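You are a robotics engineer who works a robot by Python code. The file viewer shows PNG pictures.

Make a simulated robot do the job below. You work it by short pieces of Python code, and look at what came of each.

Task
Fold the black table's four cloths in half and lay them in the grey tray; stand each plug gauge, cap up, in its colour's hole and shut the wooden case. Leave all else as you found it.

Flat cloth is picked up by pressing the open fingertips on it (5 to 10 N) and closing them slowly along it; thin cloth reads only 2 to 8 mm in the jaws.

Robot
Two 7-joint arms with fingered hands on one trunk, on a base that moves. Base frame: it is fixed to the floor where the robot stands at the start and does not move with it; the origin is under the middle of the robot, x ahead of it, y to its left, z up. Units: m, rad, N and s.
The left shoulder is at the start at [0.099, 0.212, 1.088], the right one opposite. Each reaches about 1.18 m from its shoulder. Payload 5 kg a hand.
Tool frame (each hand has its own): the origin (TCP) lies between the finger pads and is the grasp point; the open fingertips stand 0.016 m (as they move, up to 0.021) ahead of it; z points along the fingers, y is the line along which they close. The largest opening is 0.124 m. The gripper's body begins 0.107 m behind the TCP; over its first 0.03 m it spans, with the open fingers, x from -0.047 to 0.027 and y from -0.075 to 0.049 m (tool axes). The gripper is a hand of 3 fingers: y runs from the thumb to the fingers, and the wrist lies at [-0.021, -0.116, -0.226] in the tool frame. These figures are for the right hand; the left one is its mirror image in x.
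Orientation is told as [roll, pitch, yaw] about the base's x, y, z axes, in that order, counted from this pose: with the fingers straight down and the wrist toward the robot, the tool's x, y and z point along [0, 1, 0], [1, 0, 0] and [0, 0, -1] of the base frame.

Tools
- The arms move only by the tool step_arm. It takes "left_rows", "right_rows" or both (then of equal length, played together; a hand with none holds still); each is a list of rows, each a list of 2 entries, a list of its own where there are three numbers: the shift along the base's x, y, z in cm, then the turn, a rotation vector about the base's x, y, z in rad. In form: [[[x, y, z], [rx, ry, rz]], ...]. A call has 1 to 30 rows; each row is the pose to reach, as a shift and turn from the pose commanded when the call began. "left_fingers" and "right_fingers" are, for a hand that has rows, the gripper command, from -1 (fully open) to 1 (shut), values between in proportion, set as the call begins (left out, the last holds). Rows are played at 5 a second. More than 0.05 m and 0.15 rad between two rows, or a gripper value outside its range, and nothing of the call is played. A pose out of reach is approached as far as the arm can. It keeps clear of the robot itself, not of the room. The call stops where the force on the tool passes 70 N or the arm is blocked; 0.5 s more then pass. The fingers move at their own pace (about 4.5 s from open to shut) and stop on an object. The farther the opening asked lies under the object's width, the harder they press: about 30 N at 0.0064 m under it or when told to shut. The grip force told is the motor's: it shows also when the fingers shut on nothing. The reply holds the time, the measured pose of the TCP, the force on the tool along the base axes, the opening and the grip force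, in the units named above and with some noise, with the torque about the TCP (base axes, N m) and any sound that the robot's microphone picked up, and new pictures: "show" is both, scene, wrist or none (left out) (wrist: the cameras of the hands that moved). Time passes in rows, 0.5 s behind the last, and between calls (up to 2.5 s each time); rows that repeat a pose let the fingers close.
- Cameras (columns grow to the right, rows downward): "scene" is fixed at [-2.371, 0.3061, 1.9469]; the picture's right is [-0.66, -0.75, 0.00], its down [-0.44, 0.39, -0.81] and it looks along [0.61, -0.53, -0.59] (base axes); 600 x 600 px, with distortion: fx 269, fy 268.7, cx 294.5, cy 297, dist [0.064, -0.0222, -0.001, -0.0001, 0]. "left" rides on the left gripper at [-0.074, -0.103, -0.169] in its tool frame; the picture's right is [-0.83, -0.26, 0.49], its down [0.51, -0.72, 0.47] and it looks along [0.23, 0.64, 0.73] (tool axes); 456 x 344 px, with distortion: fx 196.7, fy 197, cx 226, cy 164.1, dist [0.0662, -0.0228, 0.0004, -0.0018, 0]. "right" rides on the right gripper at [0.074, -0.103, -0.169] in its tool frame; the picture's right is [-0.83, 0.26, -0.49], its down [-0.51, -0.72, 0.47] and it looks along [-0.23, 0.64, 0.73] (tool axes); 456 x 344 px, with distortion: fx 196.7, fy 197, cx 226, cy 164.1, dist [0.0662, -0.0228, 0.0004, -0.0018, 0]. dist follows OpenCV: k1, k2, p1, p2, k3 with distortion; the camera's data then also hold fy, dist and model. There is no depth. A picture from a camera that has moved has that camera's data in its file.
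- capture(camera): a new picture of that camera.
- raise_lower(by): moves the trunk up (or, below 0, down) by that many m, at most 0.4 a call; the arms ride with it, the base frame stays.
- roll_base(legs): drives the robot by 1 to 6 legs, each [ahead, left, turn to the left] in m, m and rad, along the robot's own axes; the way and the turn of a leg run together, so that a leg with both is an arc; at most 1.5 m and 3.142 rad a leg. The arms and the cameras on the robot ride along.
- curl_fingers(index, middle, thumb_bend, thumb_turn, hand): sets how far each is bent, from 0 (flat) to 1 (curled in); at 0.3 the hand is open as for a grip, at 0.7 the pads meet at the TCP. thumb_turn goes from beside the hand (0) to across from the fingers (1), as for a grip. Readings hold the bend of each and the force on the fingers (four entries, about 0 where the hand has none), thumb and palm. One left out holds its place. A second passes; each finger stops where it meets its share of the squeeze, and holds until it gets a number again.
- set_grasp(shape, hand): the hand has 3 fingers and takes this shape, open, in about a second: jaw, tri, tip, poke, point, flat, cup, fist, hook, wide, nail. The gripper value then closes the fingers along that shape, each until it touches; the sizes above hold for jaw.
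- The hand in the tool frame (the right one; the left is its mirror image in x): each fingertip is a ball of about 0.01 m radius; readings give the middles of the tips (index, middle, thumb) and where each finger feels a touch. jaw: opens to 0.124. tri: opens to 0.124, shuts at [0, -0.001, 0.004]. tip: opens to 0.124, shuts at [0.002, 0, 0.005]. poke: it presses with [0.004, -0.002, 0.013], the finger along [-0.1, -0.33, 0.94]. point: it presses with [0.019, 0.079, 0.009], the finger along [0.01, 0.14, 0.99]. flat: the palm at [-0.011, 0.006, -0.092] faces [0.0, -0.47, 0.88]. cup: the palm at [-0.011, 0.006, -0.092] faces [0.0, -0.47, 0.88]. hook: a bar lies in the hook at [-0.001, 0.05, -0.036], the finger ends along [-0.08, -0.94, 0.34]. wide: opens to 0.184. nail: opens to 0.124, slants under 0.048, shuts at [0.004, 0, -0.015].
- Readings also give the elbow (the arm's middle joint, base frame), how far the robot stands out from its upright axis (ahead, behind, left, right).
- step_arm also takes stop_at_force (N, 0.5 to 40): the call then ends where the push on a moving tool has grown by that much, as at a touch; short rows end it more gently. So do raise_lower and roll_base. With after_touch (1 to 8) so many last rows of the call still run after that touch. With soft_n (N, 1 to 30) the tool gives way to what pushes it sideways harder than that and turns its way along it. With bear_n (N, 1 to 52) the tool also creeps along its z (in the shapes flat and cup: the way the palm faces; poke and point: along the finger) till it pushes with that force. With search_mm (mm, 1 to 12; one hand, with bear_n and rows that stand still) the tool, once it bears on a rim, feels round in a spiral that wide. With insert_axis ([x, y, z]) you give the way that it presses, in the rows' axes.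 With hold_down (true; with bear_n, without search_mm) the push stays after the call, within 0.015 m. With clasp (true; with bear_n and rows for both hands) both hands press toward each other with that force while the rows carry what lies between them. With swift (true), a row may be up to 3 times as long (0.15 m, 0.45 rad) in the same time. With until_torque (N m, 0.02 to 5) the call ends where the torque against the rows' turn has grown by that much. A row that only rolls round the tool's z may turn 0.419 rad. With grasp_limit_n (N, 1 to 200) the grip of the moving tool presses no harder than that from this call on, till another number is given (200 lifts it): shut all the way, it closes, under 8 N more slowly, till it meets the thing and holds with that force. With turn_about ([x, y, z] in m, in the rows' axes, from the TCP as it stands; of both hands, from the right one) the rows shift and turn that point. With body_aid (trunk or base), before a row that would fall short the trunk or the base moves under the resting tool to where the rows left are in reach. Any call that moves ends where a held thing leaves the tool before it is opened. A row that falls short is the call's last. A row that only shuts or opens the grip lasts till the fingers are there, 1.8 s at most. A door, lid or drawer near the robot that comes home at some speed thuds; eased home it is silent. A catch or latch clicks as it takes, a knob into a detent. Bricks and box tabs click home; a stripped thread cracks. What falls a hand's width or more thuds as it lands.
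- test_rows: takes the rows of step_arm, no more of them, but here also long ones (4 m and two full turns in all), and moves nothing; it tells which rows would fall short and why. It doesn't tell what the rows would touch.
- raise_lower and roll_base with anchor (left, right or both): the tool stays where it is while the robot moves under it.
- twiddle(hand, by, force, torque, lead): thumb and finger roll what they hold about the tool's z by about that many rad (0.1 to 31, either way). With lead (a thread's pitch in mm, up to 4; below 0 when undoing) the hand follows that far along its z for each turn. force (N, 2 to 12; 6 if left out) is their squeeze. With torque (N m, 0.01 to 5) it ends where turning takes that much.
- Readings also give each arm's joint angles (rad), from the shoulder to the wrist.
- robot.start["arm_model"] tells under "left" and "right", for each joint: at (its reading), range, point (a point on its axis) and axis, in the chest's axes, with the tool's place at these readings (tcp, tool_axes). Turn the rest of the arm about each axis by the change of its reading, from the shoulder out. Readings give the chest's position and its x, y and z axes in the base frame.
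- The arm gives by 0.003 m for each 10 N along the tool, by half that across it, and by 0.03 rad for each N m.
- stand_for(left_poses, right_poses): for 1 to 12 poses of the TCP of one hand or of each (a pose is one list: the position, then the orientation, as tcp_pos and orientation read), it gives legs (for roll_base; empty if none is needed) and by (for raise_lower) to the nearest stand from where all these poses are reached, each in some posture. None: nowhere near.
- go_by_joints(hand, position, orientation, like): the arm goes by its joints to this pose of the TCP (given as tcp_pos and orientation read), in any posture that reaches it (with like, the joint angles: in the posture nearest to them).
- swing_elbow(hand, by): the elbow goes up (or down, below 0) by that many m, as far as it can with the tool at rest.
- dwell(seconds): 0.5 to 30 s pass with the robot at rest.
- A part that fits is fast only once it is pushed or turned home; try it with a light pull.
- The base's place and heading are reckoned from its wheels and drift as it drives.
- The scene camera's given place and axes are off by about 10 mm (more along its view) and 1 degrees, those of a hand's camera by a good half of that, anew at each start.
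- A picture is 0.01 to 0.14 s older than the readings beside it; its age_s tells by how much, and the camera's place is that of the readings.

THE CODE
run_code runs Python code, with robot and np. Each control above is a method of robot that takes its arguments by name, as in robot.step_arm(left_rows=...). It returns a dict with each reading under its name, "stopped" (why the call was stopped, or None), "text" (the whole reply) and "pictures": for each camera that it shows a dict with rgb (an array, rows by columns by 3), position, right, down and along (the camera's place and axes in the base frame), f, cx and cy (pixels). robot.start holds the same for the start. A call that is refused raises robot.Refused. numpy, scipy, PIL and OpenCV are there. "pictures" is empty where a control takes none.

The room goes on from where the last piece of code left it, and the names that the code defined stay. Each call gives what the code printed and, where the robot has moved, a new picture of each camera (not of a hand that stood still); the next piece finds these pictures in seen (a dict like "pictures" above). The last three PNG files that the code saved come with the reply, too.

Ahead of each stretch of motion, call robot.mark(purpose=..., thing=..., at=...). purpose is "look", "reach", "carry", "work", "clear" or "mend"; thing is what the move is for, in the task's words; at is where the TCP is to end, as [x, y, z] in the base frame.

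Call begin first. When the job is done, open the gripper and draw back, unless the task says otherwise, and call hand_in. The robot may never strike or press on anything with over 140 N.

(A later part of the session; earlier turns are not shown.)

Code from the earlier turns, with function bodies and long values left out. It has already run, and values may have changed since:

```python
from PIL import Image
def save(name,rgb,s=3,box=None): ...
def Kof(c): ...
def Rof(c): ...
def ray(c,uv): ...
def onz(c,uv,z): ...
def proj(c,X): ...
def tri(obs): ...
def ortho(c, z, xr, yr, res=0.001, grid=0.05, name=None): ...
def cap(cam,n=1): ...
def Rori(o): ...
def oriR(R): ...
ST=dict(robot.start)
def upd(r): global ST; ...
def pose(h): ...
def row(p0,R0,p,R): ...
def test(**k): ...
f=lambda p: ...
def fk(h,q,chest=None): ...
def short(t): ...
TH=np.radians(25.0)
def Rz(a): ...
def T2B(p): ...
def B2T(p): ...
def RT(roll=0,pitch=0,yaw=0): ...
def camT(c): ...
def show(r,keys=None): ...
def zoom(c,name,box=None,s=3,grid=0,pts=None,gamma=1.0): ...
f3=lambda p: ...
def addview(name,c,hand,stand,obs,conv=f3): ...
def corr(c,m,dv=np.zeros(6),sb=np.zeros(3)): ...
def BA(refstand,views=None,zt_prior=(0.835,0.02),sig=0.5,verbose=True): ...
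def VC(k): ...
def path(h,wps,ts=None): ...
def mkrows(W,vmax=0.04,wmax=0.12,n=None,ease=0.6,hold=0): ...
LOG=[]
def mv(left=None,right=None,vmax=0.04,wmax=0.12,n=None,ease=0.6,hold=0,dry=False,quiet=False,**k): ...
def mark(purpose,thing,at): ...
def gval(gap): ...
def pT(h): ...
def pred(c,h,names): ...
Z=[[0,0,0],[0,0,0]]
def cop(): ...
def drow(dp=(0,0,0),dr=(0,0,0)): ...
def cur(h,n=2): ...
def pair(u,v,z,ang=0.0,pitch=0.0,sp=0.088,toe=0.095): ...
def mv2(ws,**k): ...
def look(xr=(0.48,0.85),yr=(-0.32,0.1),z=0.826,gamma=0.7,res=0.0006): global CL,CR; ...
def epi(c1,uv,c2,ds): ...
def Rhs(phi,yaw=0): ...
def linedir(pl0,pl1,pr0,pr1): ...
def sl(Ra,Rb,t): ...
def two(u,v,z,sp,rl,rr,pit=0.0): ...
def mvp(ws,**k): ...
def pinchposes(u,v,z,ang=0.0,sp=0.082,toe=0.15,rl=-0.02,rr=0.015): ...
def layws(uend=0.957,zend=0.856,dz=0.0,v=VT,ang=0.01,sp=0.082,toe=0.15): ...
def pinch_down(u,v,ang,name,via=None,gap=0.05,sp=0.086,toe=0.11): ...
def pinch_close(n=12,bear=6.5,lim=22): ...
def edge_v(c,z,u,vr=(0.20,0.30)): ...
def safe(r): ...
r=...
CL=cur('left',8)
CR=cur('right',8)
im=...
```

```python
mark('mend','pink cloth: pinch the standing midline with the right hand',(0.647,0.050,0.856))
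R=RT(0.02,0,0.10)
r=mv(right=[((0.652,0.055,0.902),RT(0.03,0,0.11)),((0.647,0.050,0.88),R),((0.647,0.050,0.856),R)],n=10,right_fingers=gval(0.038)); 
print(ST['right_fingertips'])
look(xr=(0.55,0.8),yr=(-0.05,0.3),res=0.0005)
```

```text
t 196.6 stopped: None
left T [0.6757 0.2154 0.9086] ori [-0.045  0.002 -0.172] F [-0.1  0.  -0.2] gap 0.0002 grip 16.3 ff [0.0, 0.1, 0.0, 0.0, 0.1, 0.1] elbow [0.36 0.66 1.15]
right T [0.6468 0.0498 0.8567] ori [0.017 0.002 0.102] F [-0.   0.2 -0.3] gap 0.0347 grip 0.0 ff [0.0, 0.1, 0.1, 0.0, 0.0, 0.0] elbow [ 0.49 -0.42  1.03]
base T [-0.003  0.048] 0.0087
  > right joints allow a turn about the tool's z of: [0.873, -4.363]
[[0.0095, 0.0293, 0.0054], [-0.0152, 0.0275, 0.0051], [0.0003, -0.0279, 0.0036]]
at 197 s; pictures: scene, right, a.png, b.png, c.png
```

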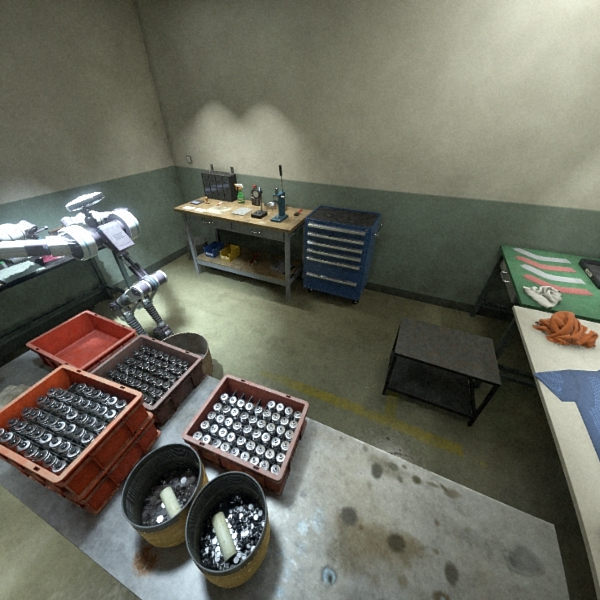

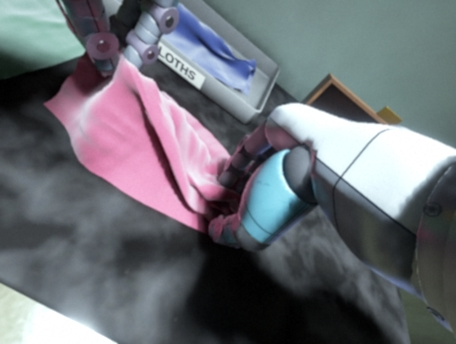

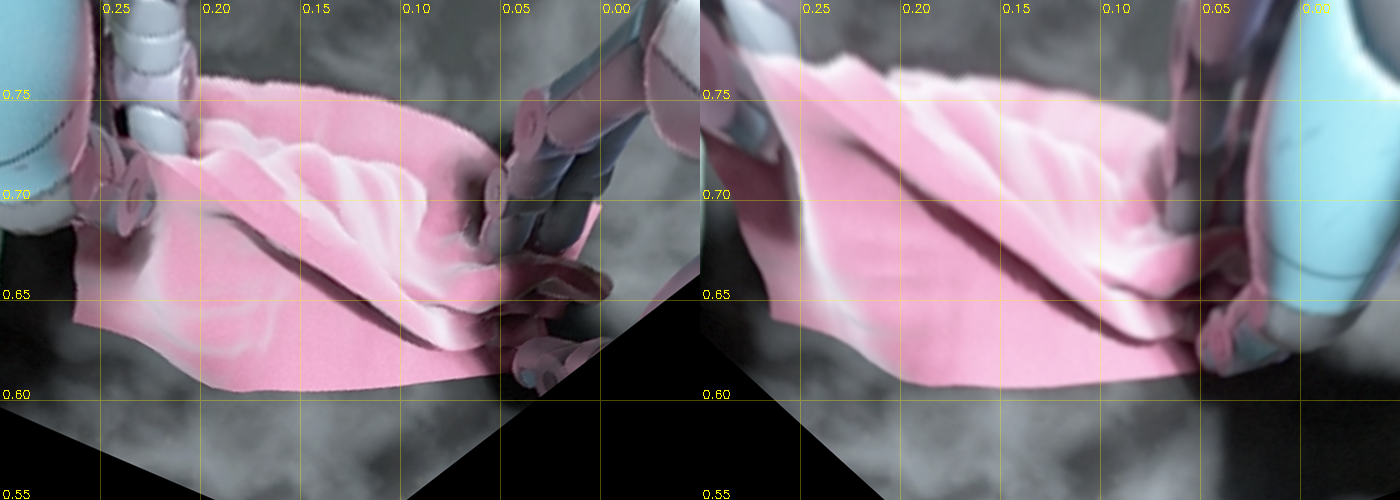

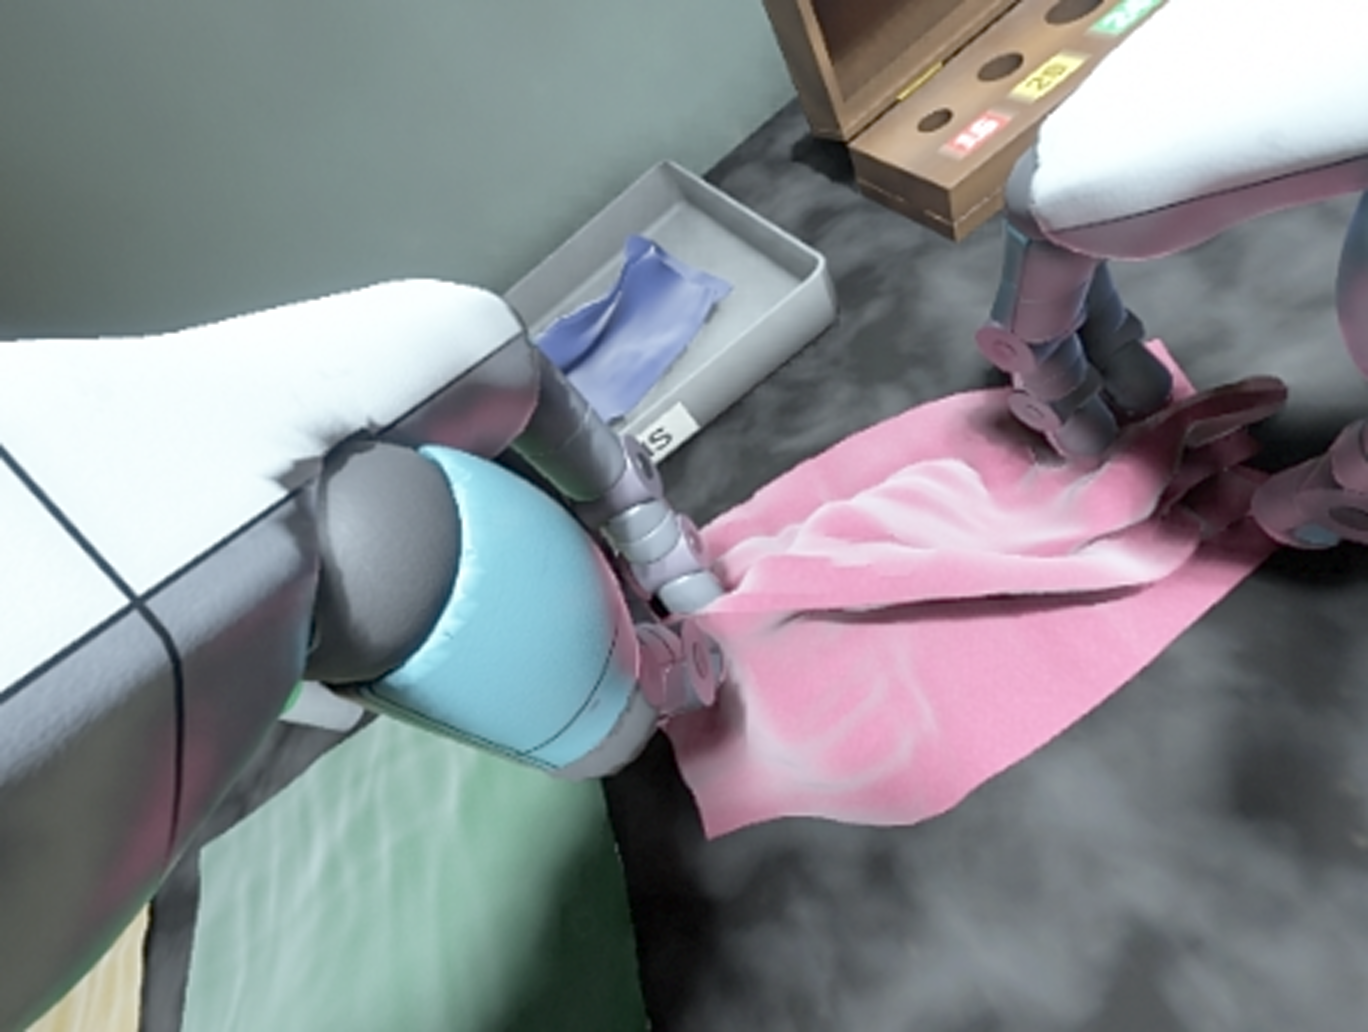

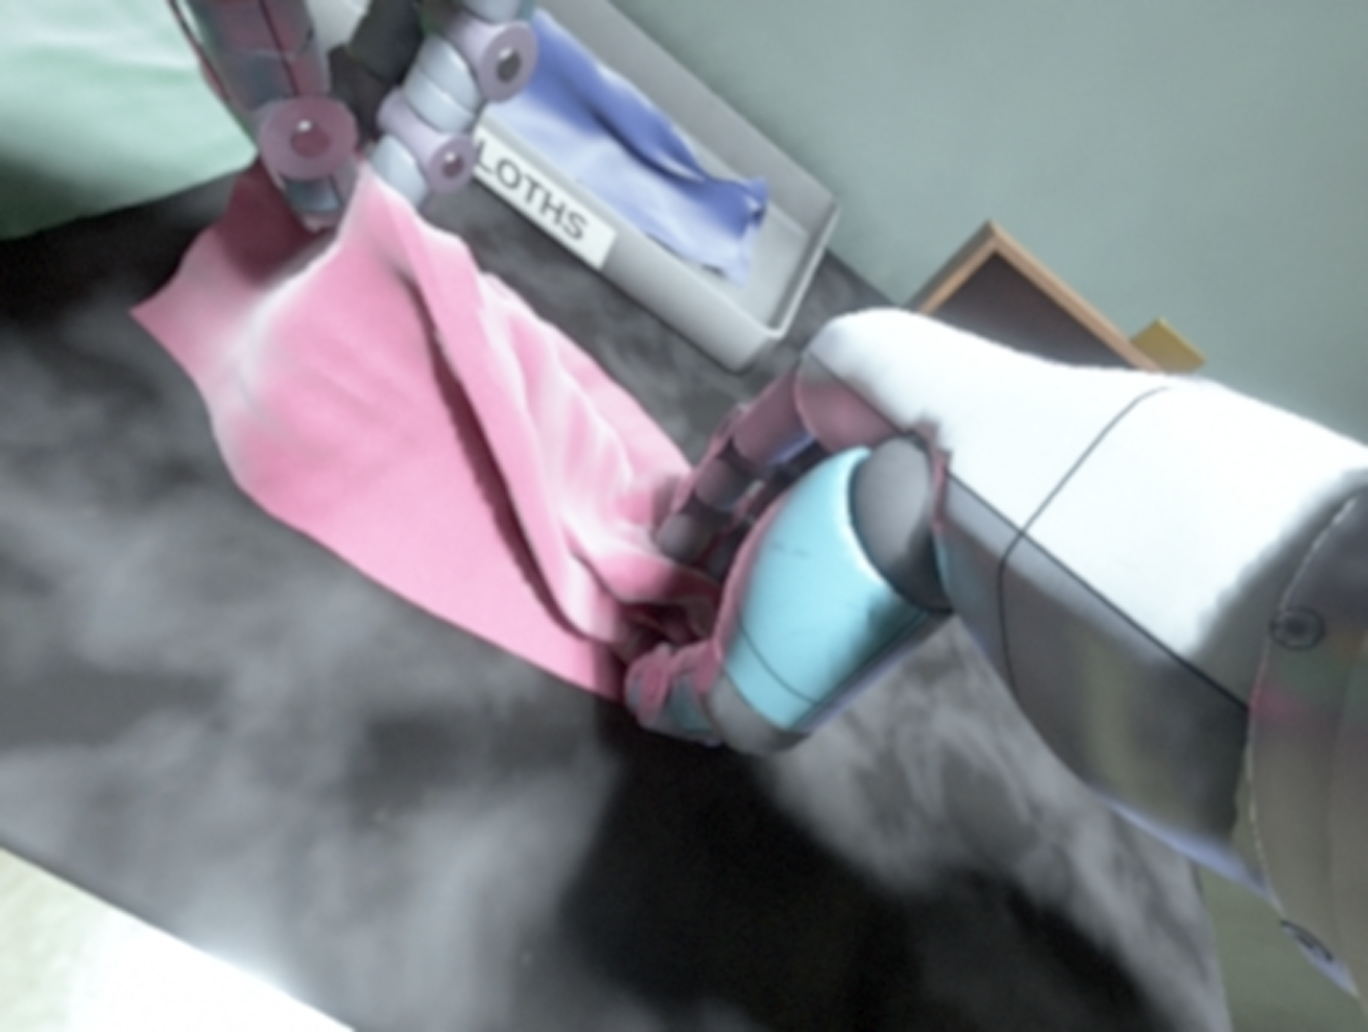

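```python
r=robot.step_arm(right_rows=[Z]*3,right_fingers=1,grasp_limit_n=15); show(r)
print(ST['right_fingertips'])
if ST['right_gripper_force']<10:
    r=robot.step_arm(right_rows=[Z]*2); show(r); print(ST['right_fingertips'])
mark('work','pink cloth: fold in half',(0.672,0.048,0.93))
r=mv(right=[((0.649,0.050,0.872),RT(0.017,0,0.10)),((0.660,0.049,0.905),RT(0.015,0,0.11)),((0.672,0.048,0.93),RT(0.015,0,0.12))],
     left=[((0.676,0.2154,0.910),RT(-0.043,0,-0.168)),((0.676,0.2154,0.918),RT(-0.03,0,-0.15)),((0.676,0.2154,0.93),RT(-0.02,0,-0.13))],n=9); safe(r)
print(ST['left_fingertips'],ST['right_fingertips'])
look(xr=(0.55,0.8),yr=(-0.05,0.3),res=0.0005)
```

```text
t 199.0 stopped: None
left T [0.6757 0.2154 0.9085] ori [-0.045  0.002 -0.172] F [ 0.1  0.2 -0.1] gap 0.0002 grip 15.9 ff [0.0, 0.0, 0.0, 0.0, 0.1, 0.1] elbow [0.36 0.66 1.15]
right T [0.647  0.0498 0.8566] ori [0.017 0.002 0.102] F [ 0.2  0.4 -0.2] gap 0.0 grip 15.1 ff [0.0, 0.0, 0.0, 0.0, 0.1, 0.0] elbow [ 0.49 -0.42  1.03]
base T [-0.003  0.048] 0.0087
  > right joints allow a turn about the tool's z of: [0.873, -4.363]
[[0.0096, 0.0071, 0.0052], [-0.014, 0.0041, 0.0047], [-0.0002, -0.0097, 0.0051]]
t 201.2 stopped: None
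left T [0.6758 0.2151 0.9298] ori [-0.023 -0.003 -0.127] F [-0.2  0.2 -0.1] gap 0.0002 grip 16.4 ff [0.0, 0.0, 0.0, 0.0, 0.0, 0.1] elbow [0.36 0.65 1.16]
right T [0.6727 0.0484 0.9297] ori [ 0.023 -0.005  0.119] F [ 0.1  0.5 -0.4] gap 0.0 grip 15.2 ff [0.0, 0.0, 0.0, 0.1, 0.1, 0.0] elbow [ 0.5  -0.42  1.06]
base T [-0.003  0.048] 0.0087
  > left joints allow a turn about the tool's z of: [3.84, -1.92]
  > right joints allow a turn about the tool's z of: [1.745, -4.189]
[[-0.0089, 0.0077, 0.0051], [0.0145, 0.0046, 0.0031], [-0.0005, -0.0093, 0.0018]] [[0.0096, 0.0071, 0.0052], [-0.014, 0.0041, 0.0047], [-0.0002, -0.0097, 0.0051]]
at 201 s; pictures: scene, right, left, a.png, b.png, c.png
```

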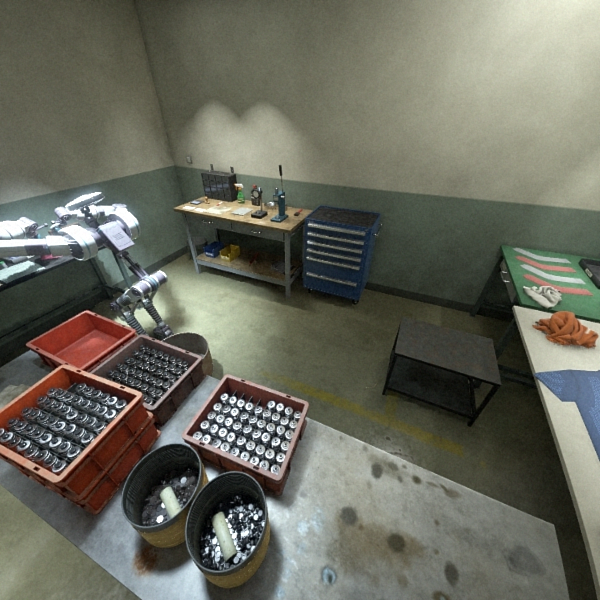

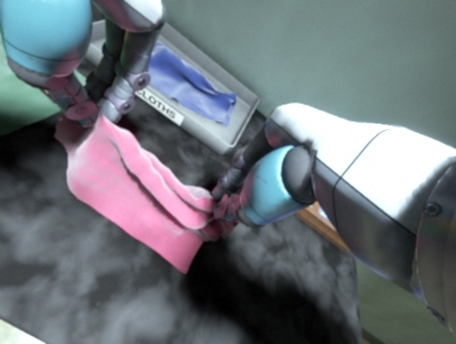

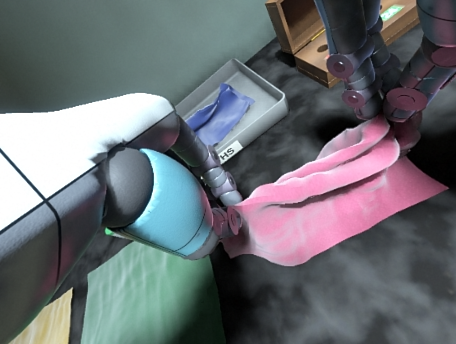

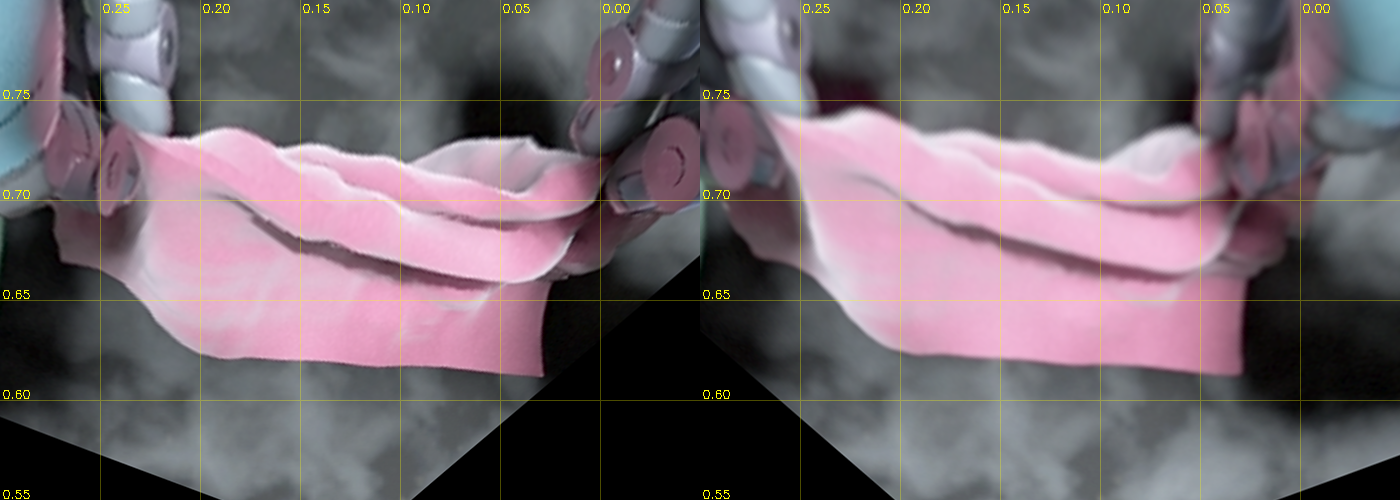

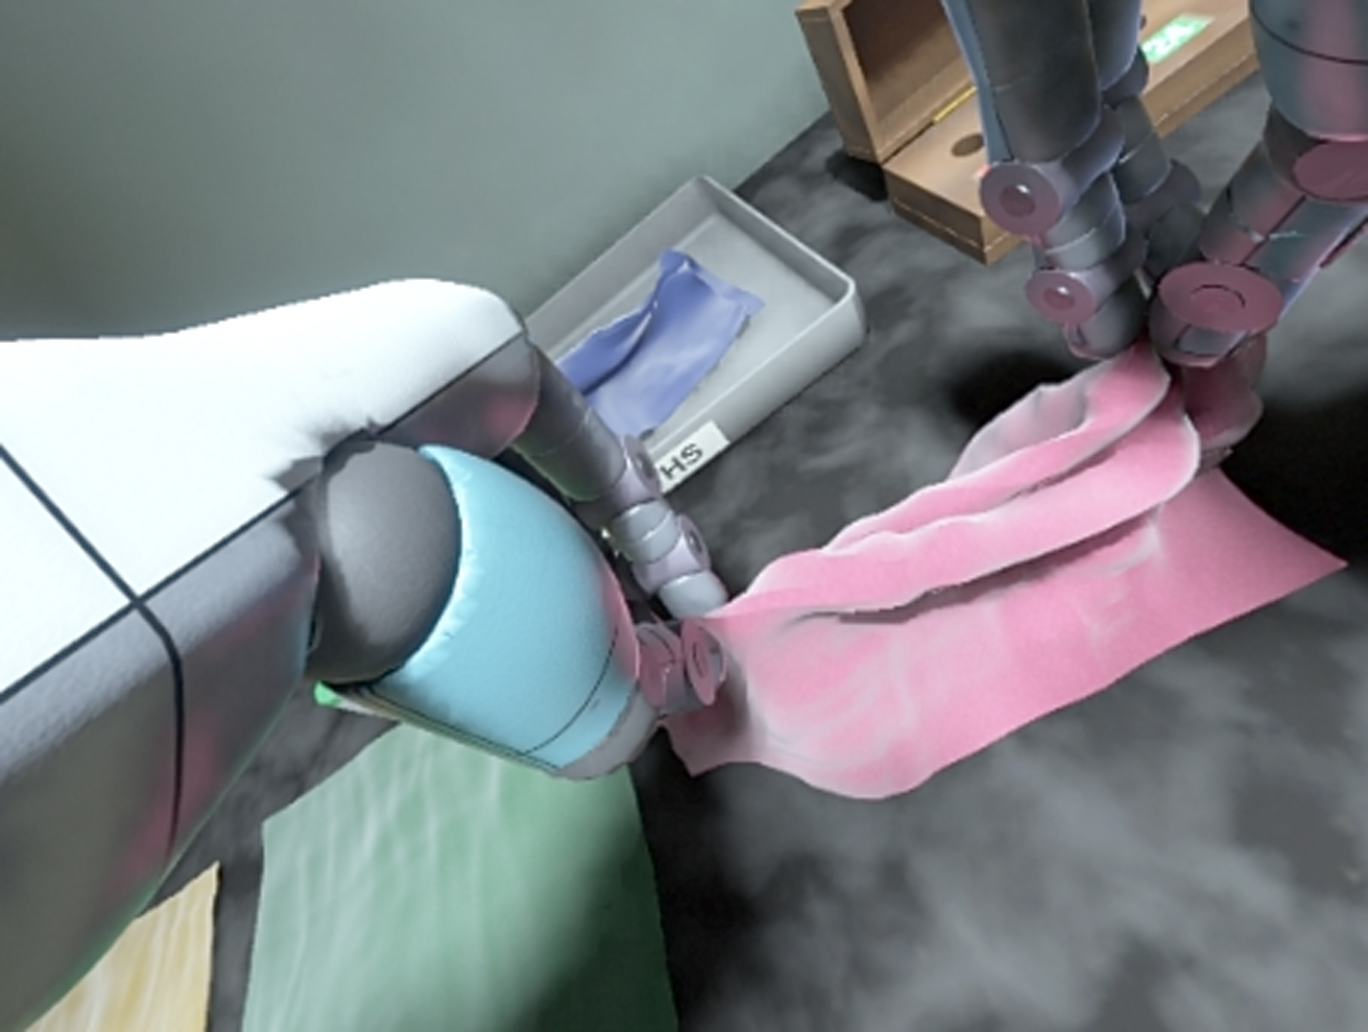

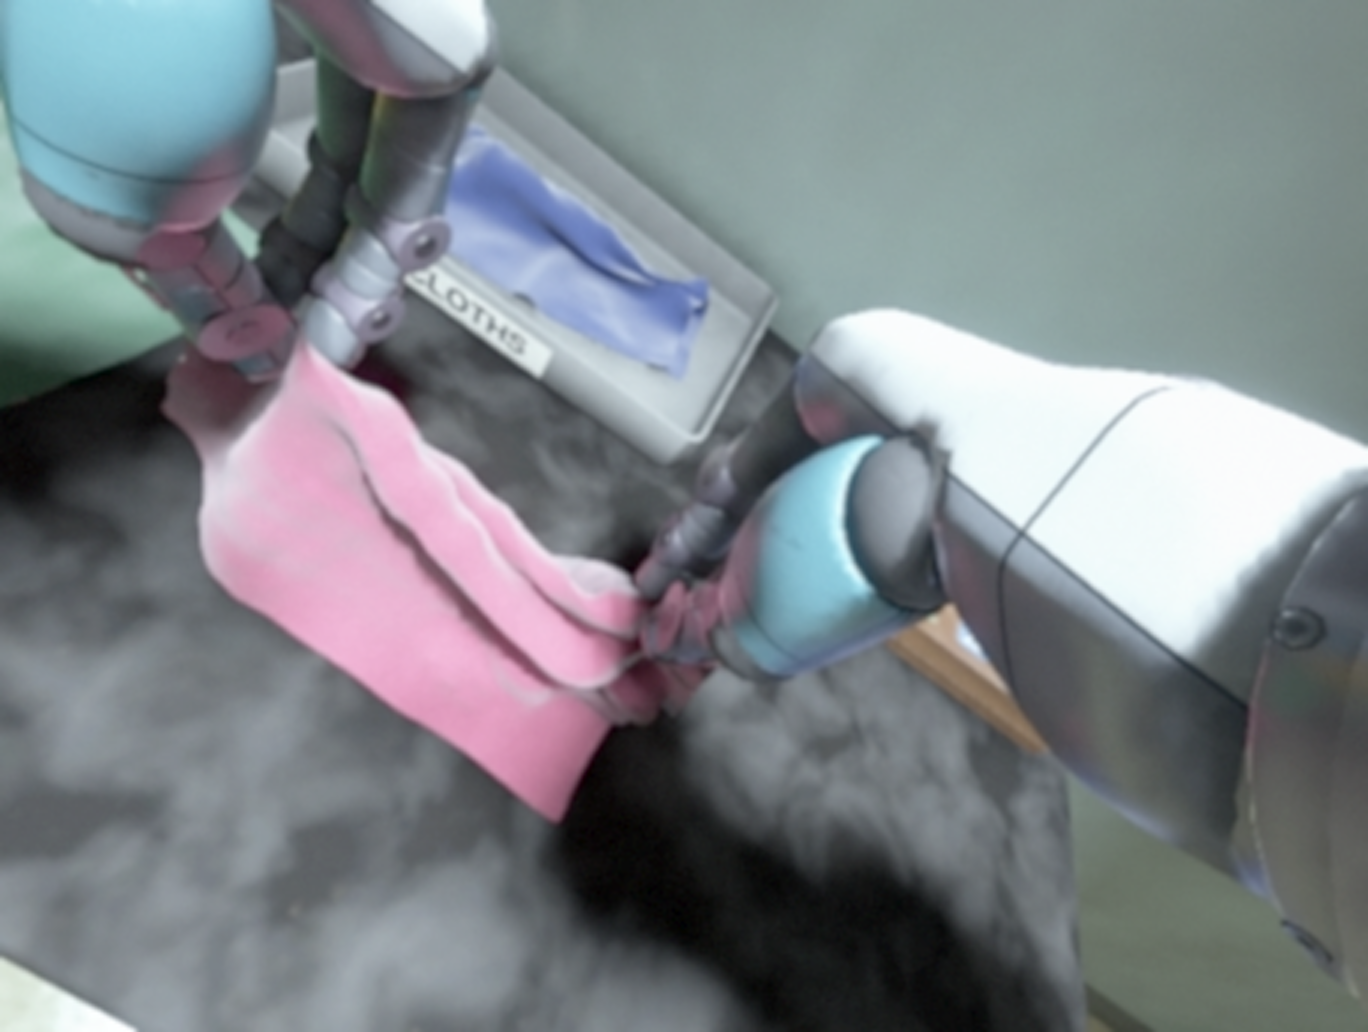

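```python
mark('work','pink cloth: fold in half',(0.685,0.219,1.01))
r=mv(left=[((0.678,0.217,0.97),RT(-0.01,0,-0.12)),((0.685,0.219,1.01),RT(0,0,-0.11))],
     right=[((0.676,0.047,0.97),RT(0.01,0,0.115)),((0.685,0.044,1.01),RT(0,0,0.11))],n=7); safe(r)
look(xr=(0.55,0.9),yr=(-0.05,0.35),res=0.0006)
```

```text
t 203.1 stopped: None
left T [0.685  0.2194 1.0091] ori [ 0.002  0.002 -0.111] F [-0.1  0.6  0.1] gap 0.0002 grip 15.6 ff [0.0, 0.0, 0.1, 0.1, 0.1, 0.1] elbow [0.37 0.64 1.2 ]
right T [0.684  0.0435 1.0104] ori [-0.007  0.006  0.11 ] F [-0.1  0.4 -0.4] gap 0.0 grip 14.5 ff [0.1, 0.1, 0.0, 0.0, 0.0, 0.0] elbow [ 0.51 -0.41  1.11]
base T [-0.003  0.048] 0.0087
  > left joints allow a turn about the tool's z of: [3.84, -2.094]
  > right joints allow a turn about the tool's z of: [2.094, -4.014]
at 203 s; pictures: scene, right, left, a.png, b.png, c.png
```

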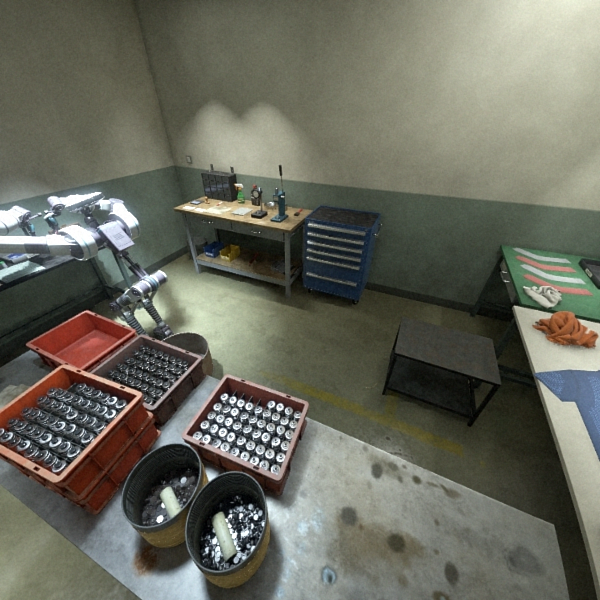

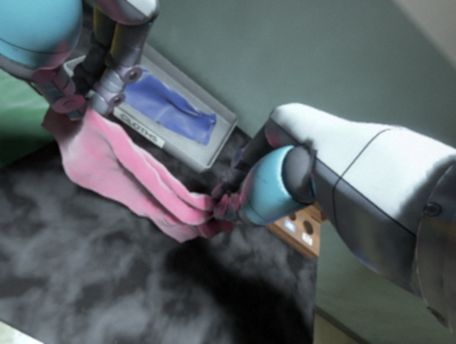

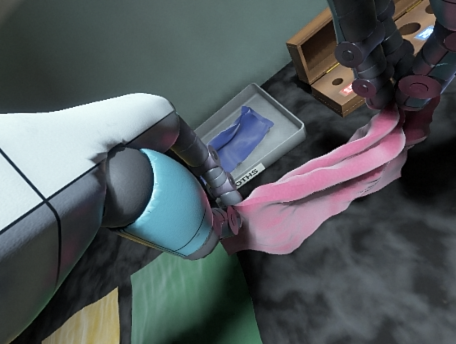

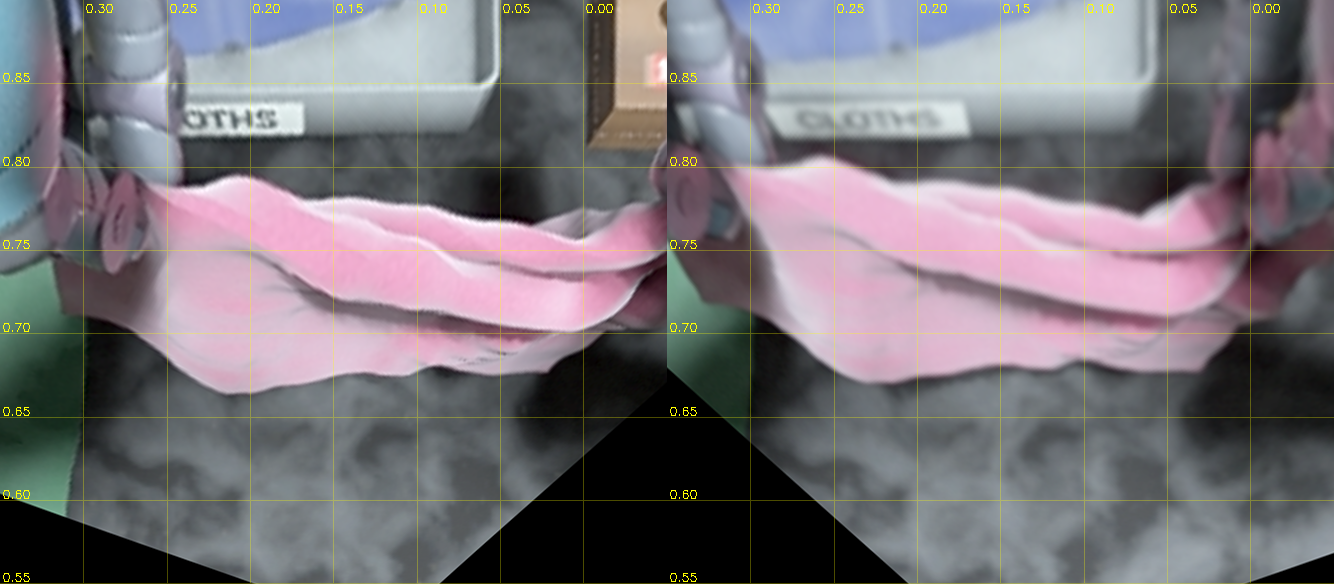

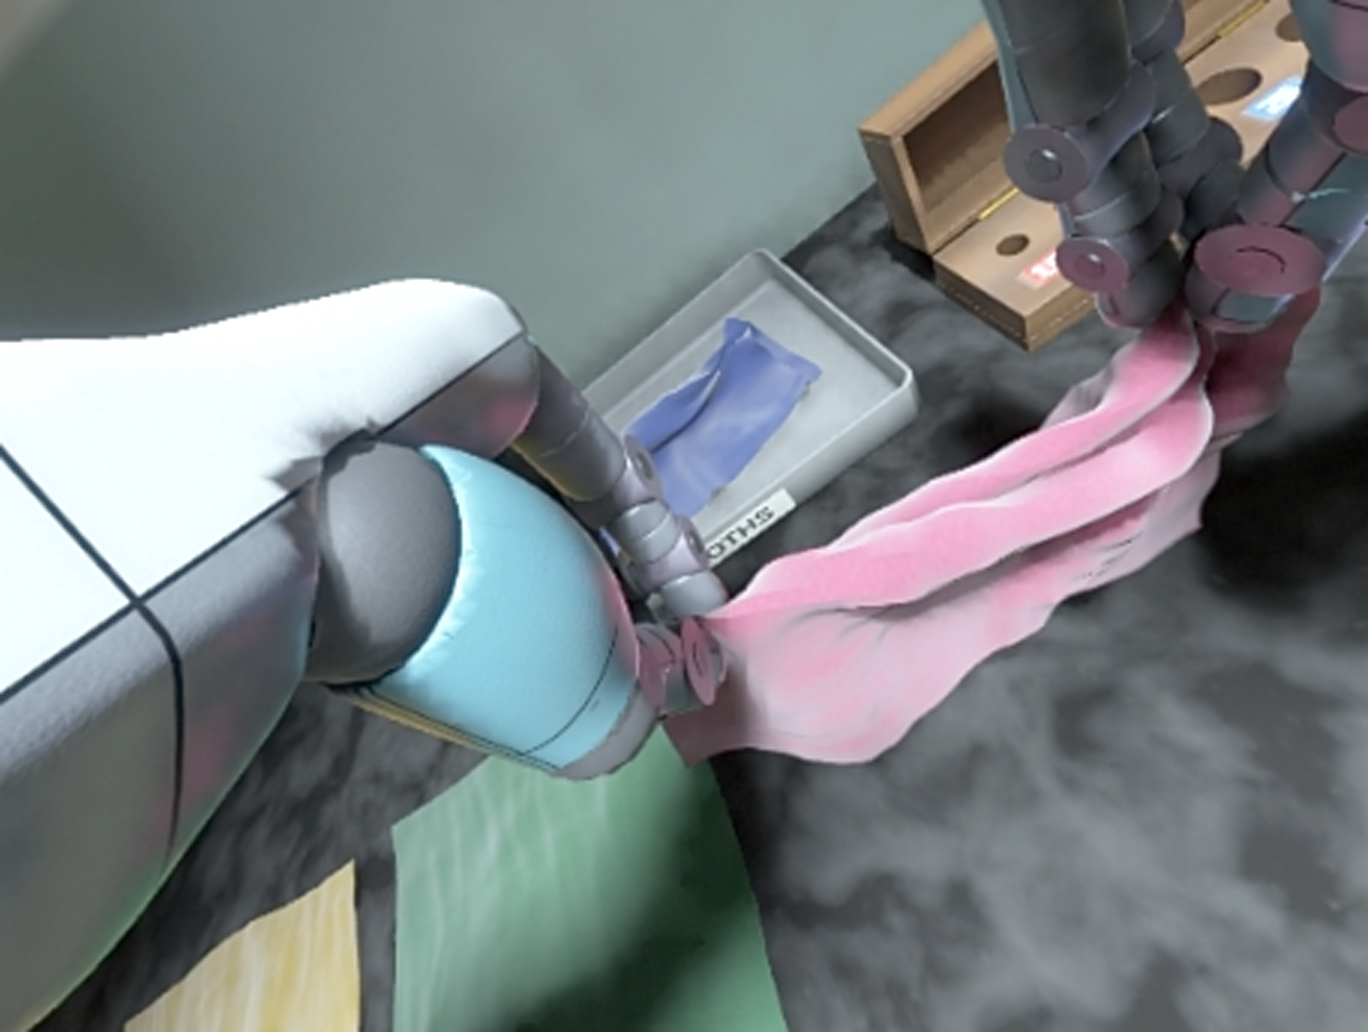

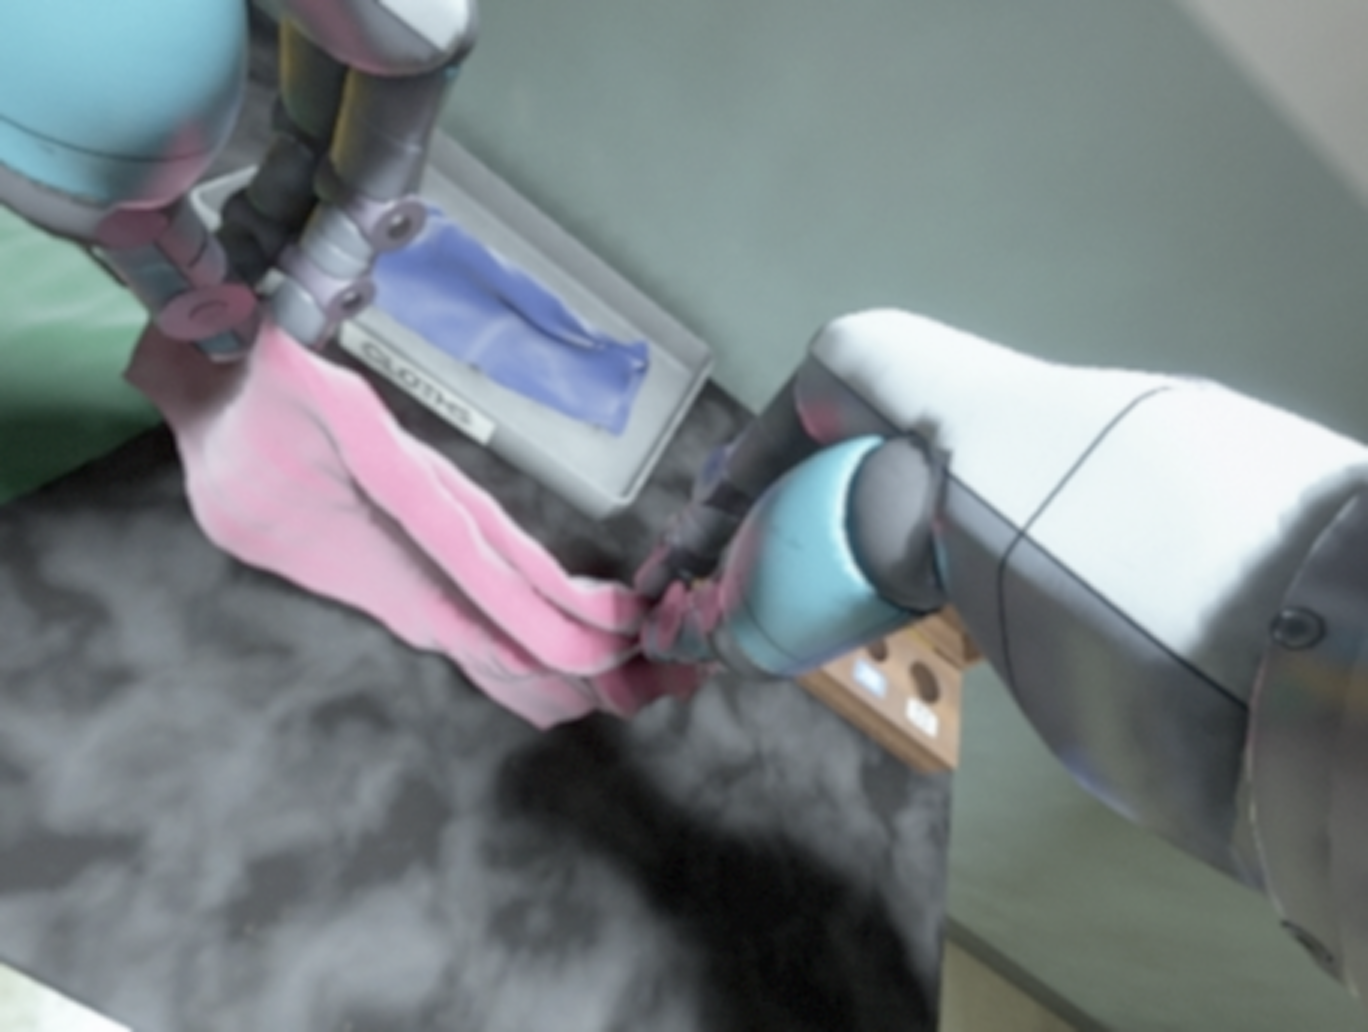

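```python
for n,a,b in [('NL',(690,768),(125,378)),('NR',(1200,527),(545,728)),('bump',(770,560),(365,380)),('ridge dip',(1045,425),(572,578)),('hem bulge',(855,763),(215,545)),('swag',(1160,492),(570,672)),('rightdroop',(1282,400),(690,695))]:
    P,e=tri([(CL,f3(a)),(CR,f3(b))]); print(n,P.round(4),np.round(e,4))
cs=cap('scene',6); zoom(cs,'a.png',box=(0,190,130,310),s=10,gamma=0.8)
```

```text
NL [0.673  0.264  0.9313] [0.0013 0.0013]
NR [0.6658 0.0386 0.8669] [0.0002 0.0002]
bump [0.6837 0.1801 1.0088] [0.0009 0.0009]
ridge dip [0.6917 0.0809 0.9649] [0.0003 0.0003]
hem bulge [0.6539 0.2122 0.8803] [0.0005 0.0005]
swag [0.6758 0.052  0.9097] [0.0044 0.0044]
rightdroop [0.6748 0.013  0.9463] [0.0139 0.0139]
at 204 s; pictures: a.png
```

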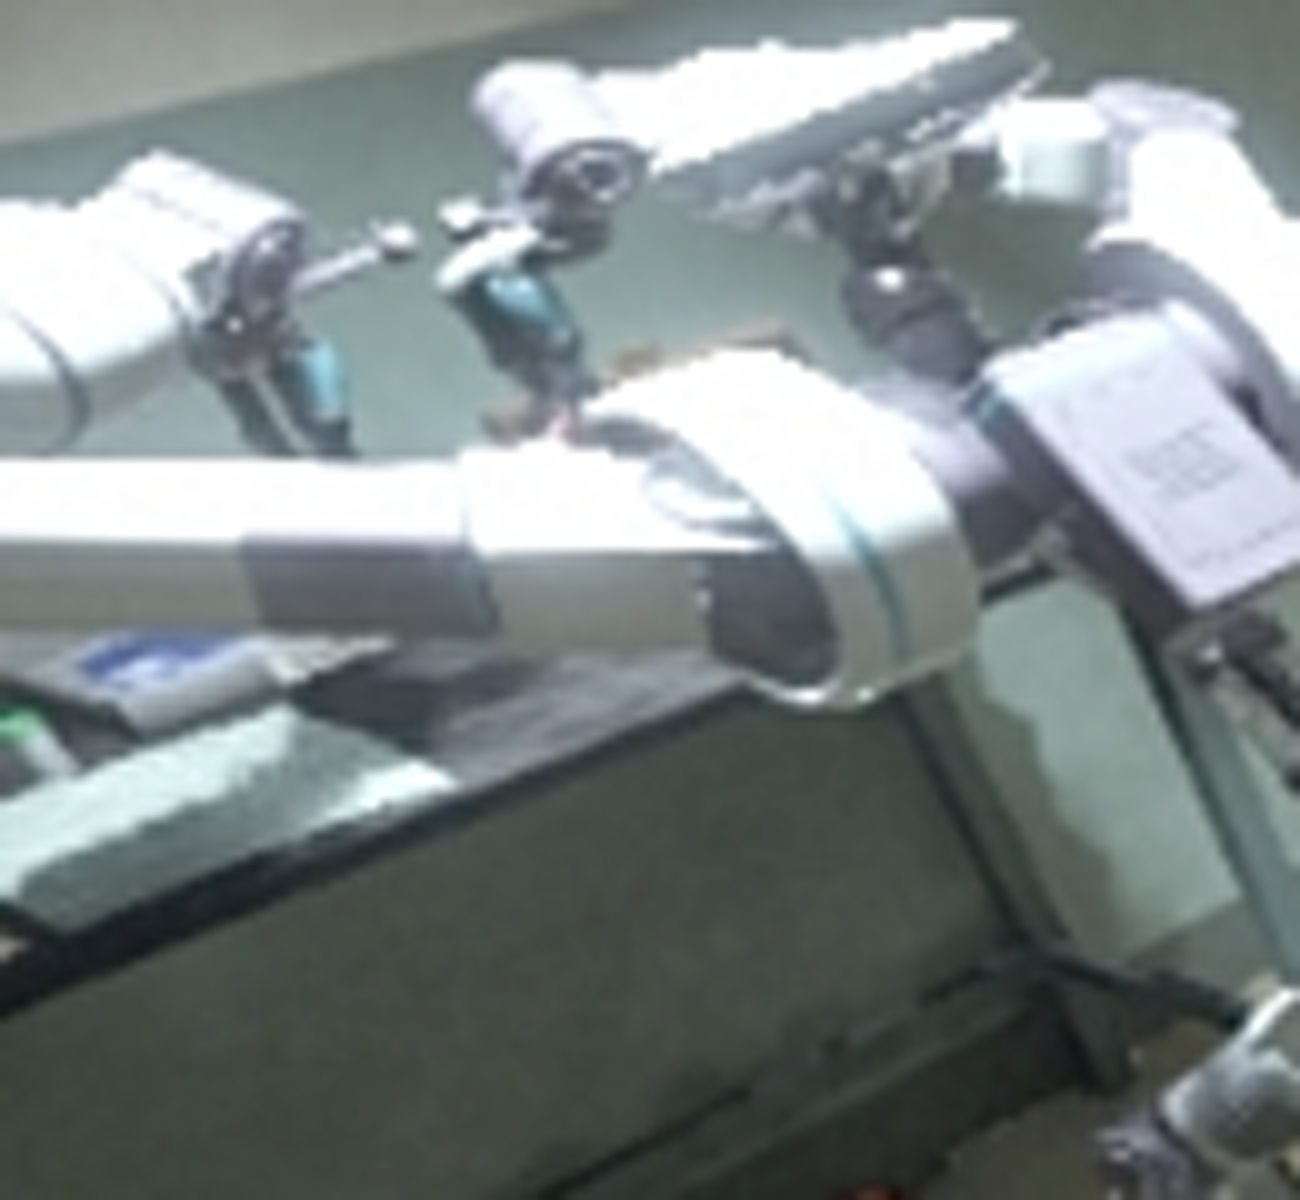

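```python
for i,r in enumerate(LOG):
    s='%d t%.0f '%(i,r['t'] if 't' in r else -1)
    for h in('left','right'):
        if h+'_tcp_pos' in r:
            R=Rz(-TH)@Rori(r[h+'_orientation'])
            s+=' | %s p%s z%s y%s g%.3f'%(h[0],B2T(np.array(r[h+'_tcp_pos'])).round(3),R[:,2].round(2),R[:,1].round(2),r[h+'_finger_gap'])
    print(s)
```

```text
0 t4  | l p[0.52  0.478 1.064] z[ 0.01 -0.   -1.  ] y[1.   0.01 0.01] g0.124 | r p[ 0.661 -0.222  0.901] z[ 0.  0. -1.] y[1.   0.06 0.  ] g0.059
1 t11  | l p[ 0.664 -0.043  0.851] z[ 0.04 -0.   -1.  ] y[ 0.99 -0.15  0.04] g0.060 | r p[ 0.655 -0.219  0.851] z[ 0.03  0.01 -1.  ] y[1.   0.04 0.03] g0.059
2 t22  | l p[ 0.664 -0.043  0.906] z[-0.    0.01 -1.  ] y[ 0.99 -0.15 -0.  ] g0.000 | r p[ 0.655 -0.219  0.906] z[-0.01 -0.01 -1.  ] y[ 1.    0.04 -0.01] g0.011
3 t27  | l p[0.768 0.311 0.995] z[-0. -0. -1.] y[ 0.99 -0.13 -0.  ] g0.000 | r p[0.763 0.136 0.996] z[ 0. -0. -1.] y[1.   0.07 0.  ] g0.011
4 t32  | l p[0.655 0.06  0.97 ] z[ 0. -0. -1.] y[ 0.99 -0.15  0.  ] g0.091 | r p[ 0.656 -0.229  0.9  ] z[-0.  0. -1.] y[ 1.    0.04 -0.  ] g0.011
5 t34  | l p[0.615 0.    0.93 ] z[-0.    0.01 -1.  ] y[ 0.99 -0.15 -0.  ] g0.060 | r p[ 0.715 -0.224  0.852] z[-0.  0. -1.] y[ 1.    0.04 -0.  ] g0.011
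6 t37  | l p[0.615 0.    0.93 ] z[-0.    0.01 -1.  ] y[ 0.99 -0.15 -0.  ] g0.060 | r p[ 0.65  -0.236  0.93 ] z[ 0. -0. -1.] y[1.   0.04 0.  ] g0.058
7 t39  | l p[0.615 0.    0.93 ] z[-0.    0.01 -1.  ] y[ 0.99 -0.15 -0.  ] g0.060 | r p[ 0.727 -0.233  0.848] z[-0.03  0.01 -1.  ] y[ 0.99 -0.1  -0.03] g0.040
8 t46  | l p[ 0.653 -0.062  0.868] z[ 0.25 -0.   -0.97] y[0.97 0.   0.25] g0.060 | r p[ 0.727 -0.233  0.85 ] z[-0. -0. -1.] y[ 0.95  0.3  -0.  ] g0.000
9 t46  | l p[ 0.654 -0.063  0.856] z[ 0.25 -0.   -0.97] y[0.97 0.   0.25] g0.059 | r p[ 0.727 -0.233  0.85 ] z[-0. -0. -1.] y[ 0.95  0.3  -0.  ] g0.000
10 t51  | l p[ 0.591 -0.079  0.847] z[-0.08 -0.   -1.  ] y[ 0.99  0.1  -0.08] g0.061 | r p[ 0.727 -0.233  0.85 ] z[-0. -0. -1.] y[ 0.95  0.3  -0.  ] g0.000
11 t56  | l p[ 0.584 -0.046  0.912] z[-0.01  0.   -1.  ] y[ 0.99 -0.15 -0.01] g0.060 | r p[ 0.727 -0.233  0.85 ] z[-0.  0. -1.] y[ 0.95  0.3  -0.  ] g0.000
12 t60  | l p[ 0.66  -0.03   0.921] z[-0.   -0.75 -0.66] y[ 1. -0.  0.] g0.060 | r p[ 0.68 -0.16  1.16] z[-0. -0. -1.] y[ 1.   0.1 -0. ] g0.000
13 t67  | l p[ 0.6   -0.143  0.975] z[ 0.97  0.   -0.26] y[ 0.01 -1.    0.  ] g0.051 | r p[ 0.68 -0.16  1.16] z[-0. -0. -1.] y[ 1.   0.1 -0. ] g0.000
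14 t68  | l p[ 0.651 -0.139  0.963] z[ 0.96 -0.   -0.27] y[-0. -1. -0.] g0.040 | r p[ 0.68 -0.16  1.16] z[-0. -0. -1.] y[ 1.   0.1 -0. ] g0.000
15 t75  | l p[ 0.639 -0.021  1.192] z[ 0. -0. -1.] y[ 0.36 -0.93  0.  ] g0.000 | r p[ 0.681 -0.179  1.129] z[-0.05  0.29 -0.95] y[0.98 0.19 0.  ] g0.000
16 t80  | l p[ 0.65  -0.04   1.205] z[-0.07 -0.64 -0.76] y[ 0.99 -0.1  -0.  ] g0.000 | r p[ 0.65  -0.22   0.995] z[-0.    0.95 -0.32] y[ 1.  0. -0.] g0.049
17 t86  | l p[ 0.77 -0.05  1.23] z[ 0.31 -0.56 -0.76] y[ 0.87  0.49 -0.  ] g0.000 | r p[ 0.665 -0.165  1.046] z[ 0.42  0.87 -0.27] y[ 0.9  -0.44 -0.  ] g0.049
18 t89  | l p[ 0.77 -0.05  1.23] z[ 0.31 -0.56 -0.76] y[ 0.87  0.49 -0.  ] g0.000 | r p[ 0.711 -0.071  1.037] z[ 0.42  0.87 -0.27] y[ 0.9  -0.44 -0.  ] g0.049
19 t96  | l p[0.75  0.244 1.14 ] z[ 0.   -0.68 -0.73] y[1. 0. 0.] g0.000 | r p[0.75  0.056 1.14 ] z[-0.    0.34 -0.94] y[ 1.    0.01 -0.  ] g0.000
20 t101  | l p[ 0.56  -0.045  1.085] z[-0.   -0.81 -0.58] y[ 1.   -0.01 -0.  ] g0.000 | r p[ 0.56  -0.227  1.085] z[ 0.    0.3  -0.95] y[ 1. -0. -0.] g0.000
21 t106  | l p[ 0.752 -0.044  0.868] z[-0.   -0.84 -0.54] y[ 1. -0.  0.] g0.000 | r p[ 0.753 -0.225  0.868] z[-0.    0.3  -0.96] y[ 1.  0. -0.] g0.000
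22 t111  | l p[ 0.64  -0.021  0.97 ] z[-0.  0. -1.] y[ 0.99 -0.15 -0.  ] g0.039 | r p[ 0.639 -0.235  0.97 ] z[ 0.    0.01 -1.  ] y[0.99 0.14 0.  ] g0.041
23 t113  | l p[ 0.615 -0.045  0.848] z[-0.07  0.02 -1.  ] y[ 0.98 -0.19 -0.07] g0.039 | r p[ 0.576 -0.203  0.848] z[-0.08 -0.02 -1.  ] y[ 0.98  0.2  -0.08] g0.041
24 t120  | l p[ 0.668 -0.049  0.854] z[-0.01 -0.02 -1.  ] y[ 0.99 -0.15 -0.  ] g0.068 | r p[ 0.668 -0.215  0.853] z[-0.01  0.01 -1.  ] y[ 0.99  0.15 -0.01] g0.068
25 t122  | l p[ 0.665 -0.052  0.844] z[ 0.   -0.02 -1.  ] y[ 0.99 -0.15  0.  ] g0.068 | r p[ 0.664 -0.215  0.844] z[-0.    0.01 -1.  ] y[0.99 0.15 0.  ] g0.068
26 t131  | l p[ 0.665 -0.056  0.908] z[-0. -0. -1.] y[ 0.98 -0.2   0.  ] g0.007 | r p[ 0.665 -0.21   0.908] z[-0.  0. -1.] y[ 0.98  0.19 -0.  ] g0.000
27 t136  | l p[0.76  0.306 0.984] z[-0.  0. -1.] y[ 0.99 -0.14 -0.  ] g0.007 | r p[0.761 0.142 0.985] z[-0. -0. -1.] y[ 0.99  0.16 -0.  ] g0.000
28 t139  | l p[0.956 0.306 0.857] z[ 0.1  0.  -1. ] y[ 0.99 -0.14  0.1 ] g0.007 | r p[0.958 0.141 0.856] z[ 0.11 -0.   -0.99] y[0.98 0.16 0.1 ] g0.000
29 t142  | l p[0.851 0.298 0.959] z[ 0.  0. -1.] y[ 0.99 -0.12  0.  ] g0.049 | r p[0.85  0.122 0.96 ] z[-0.  0. -1.] y[0.99 0.12 0.  ] g0.049
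30 t145  | l p[0.66  0.232 0.846] z[-0.   -0.01 -1.  ] y[ 0.99 -0.13 -0.  ] g0.049 | r p[0.657 0.06  0.846] z[-0.    0.01 -1.  ] y[1.   0.09 0.  ] g0.049
31 t155  | l p[0.66  0.231 0.844] z[ 0.   -0.01 -1.  ] y[ 0.99 -0.13  0.  ] g0.049 | r p[0.656 0.06  0.861] z[ 0.    0.01 -1.  ] y[1.   0.09 0.  ] g0.000
32 t160  | l p[0.66  0.231 0.84 ] z[ 0.01 -0.01 -1.  ] y[ 0.99 -0.13  0.01] g0.051 | r p[0.656 0.062 0.843] z[ 0.    0.01 -1.  ] y[1.   0.09 0.  ] g0.051
33 t173  | l p[0.67  0.213 0.846] z[-0.   -0.01 -1.  ] y[ 0.98 -0.19  0.  ] g0.059 | r p[0.656 0.065 0.894] z[ 0.01  0.01 -1.  ] y[1.   0.09 0.01] g0.002
34 t182  | l p[0.684 0.208 0.87 ] z[-0.01 -0.01 -1.  ] y[ 0.99 -0.17 -0.  ] g0.104 | r p[0.656 0.065 0.894] z[ 0.01  0.01 -1.  ] y[1.   0.09 0.01] g0.002
35 t185  | l p[0.688 0.206 0.868] z[ 0.   -0.01 -1.  ] y[ 0.99 -0.16  0.  ] g0.034 | r p[0.656 0.065 0.894] z[ 0.01  0.01 -1.  ] y[1.   0.09 0.01] g0.002
36 t186  | l p[0.687 0.206 0.842] z[ 0.   -0.01 -1.  ] y[ 0.99 -0.17  0.  ] g0.032 | r p[0.656 0.065 0.894] z[ 0.01  0.01 -1.  ] y[1.   0.09 0.01] g0.002
37 t193  | l p[0.676 0.215 0.909] z[-0.01 -0.04 -1.  ] y[ 0.99 -0.17 -0.  ] g0.000 | r p[0.663 0.066 0.912] z[-0.01  0.04 -1.  ] y[ 0.99  0.13 -0.  ] g0.004
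38 t197  | l p[0.676 0.215 0.909] z[-0.01 -0.04 -1.  ] y[ 0.99 -0.17 -0.  ] g0.000 | r p[0.647 0.05  0.857] z[-0.    0.02 -1.  ] y[ 0.99  0.1  -0.  ] g0.035
39 t201  | l p[0.676 0.215 0.93 ] z[ 0.   -0.02 -1.  ] y[ 0.99 -0.13  0.  ] g0.000 | r p[0.673 0.048 0.93 ] z[ 0.    0.02 -1.  ] y[0.99 0.12 0.  ] g0.000
40 t203  | l p[0.685 0.219 1.009] z[-0.  0. -1.] y[ 0.99 -0.11 -0.  ] g0.000 | r p[0.684 0.044 1.01 ] z[-0.01 -0.01 -1.  ] y[ 0.99  0.11 -0.01] g0.000
at 204 s; pictures: none, as the robot has not moved
```

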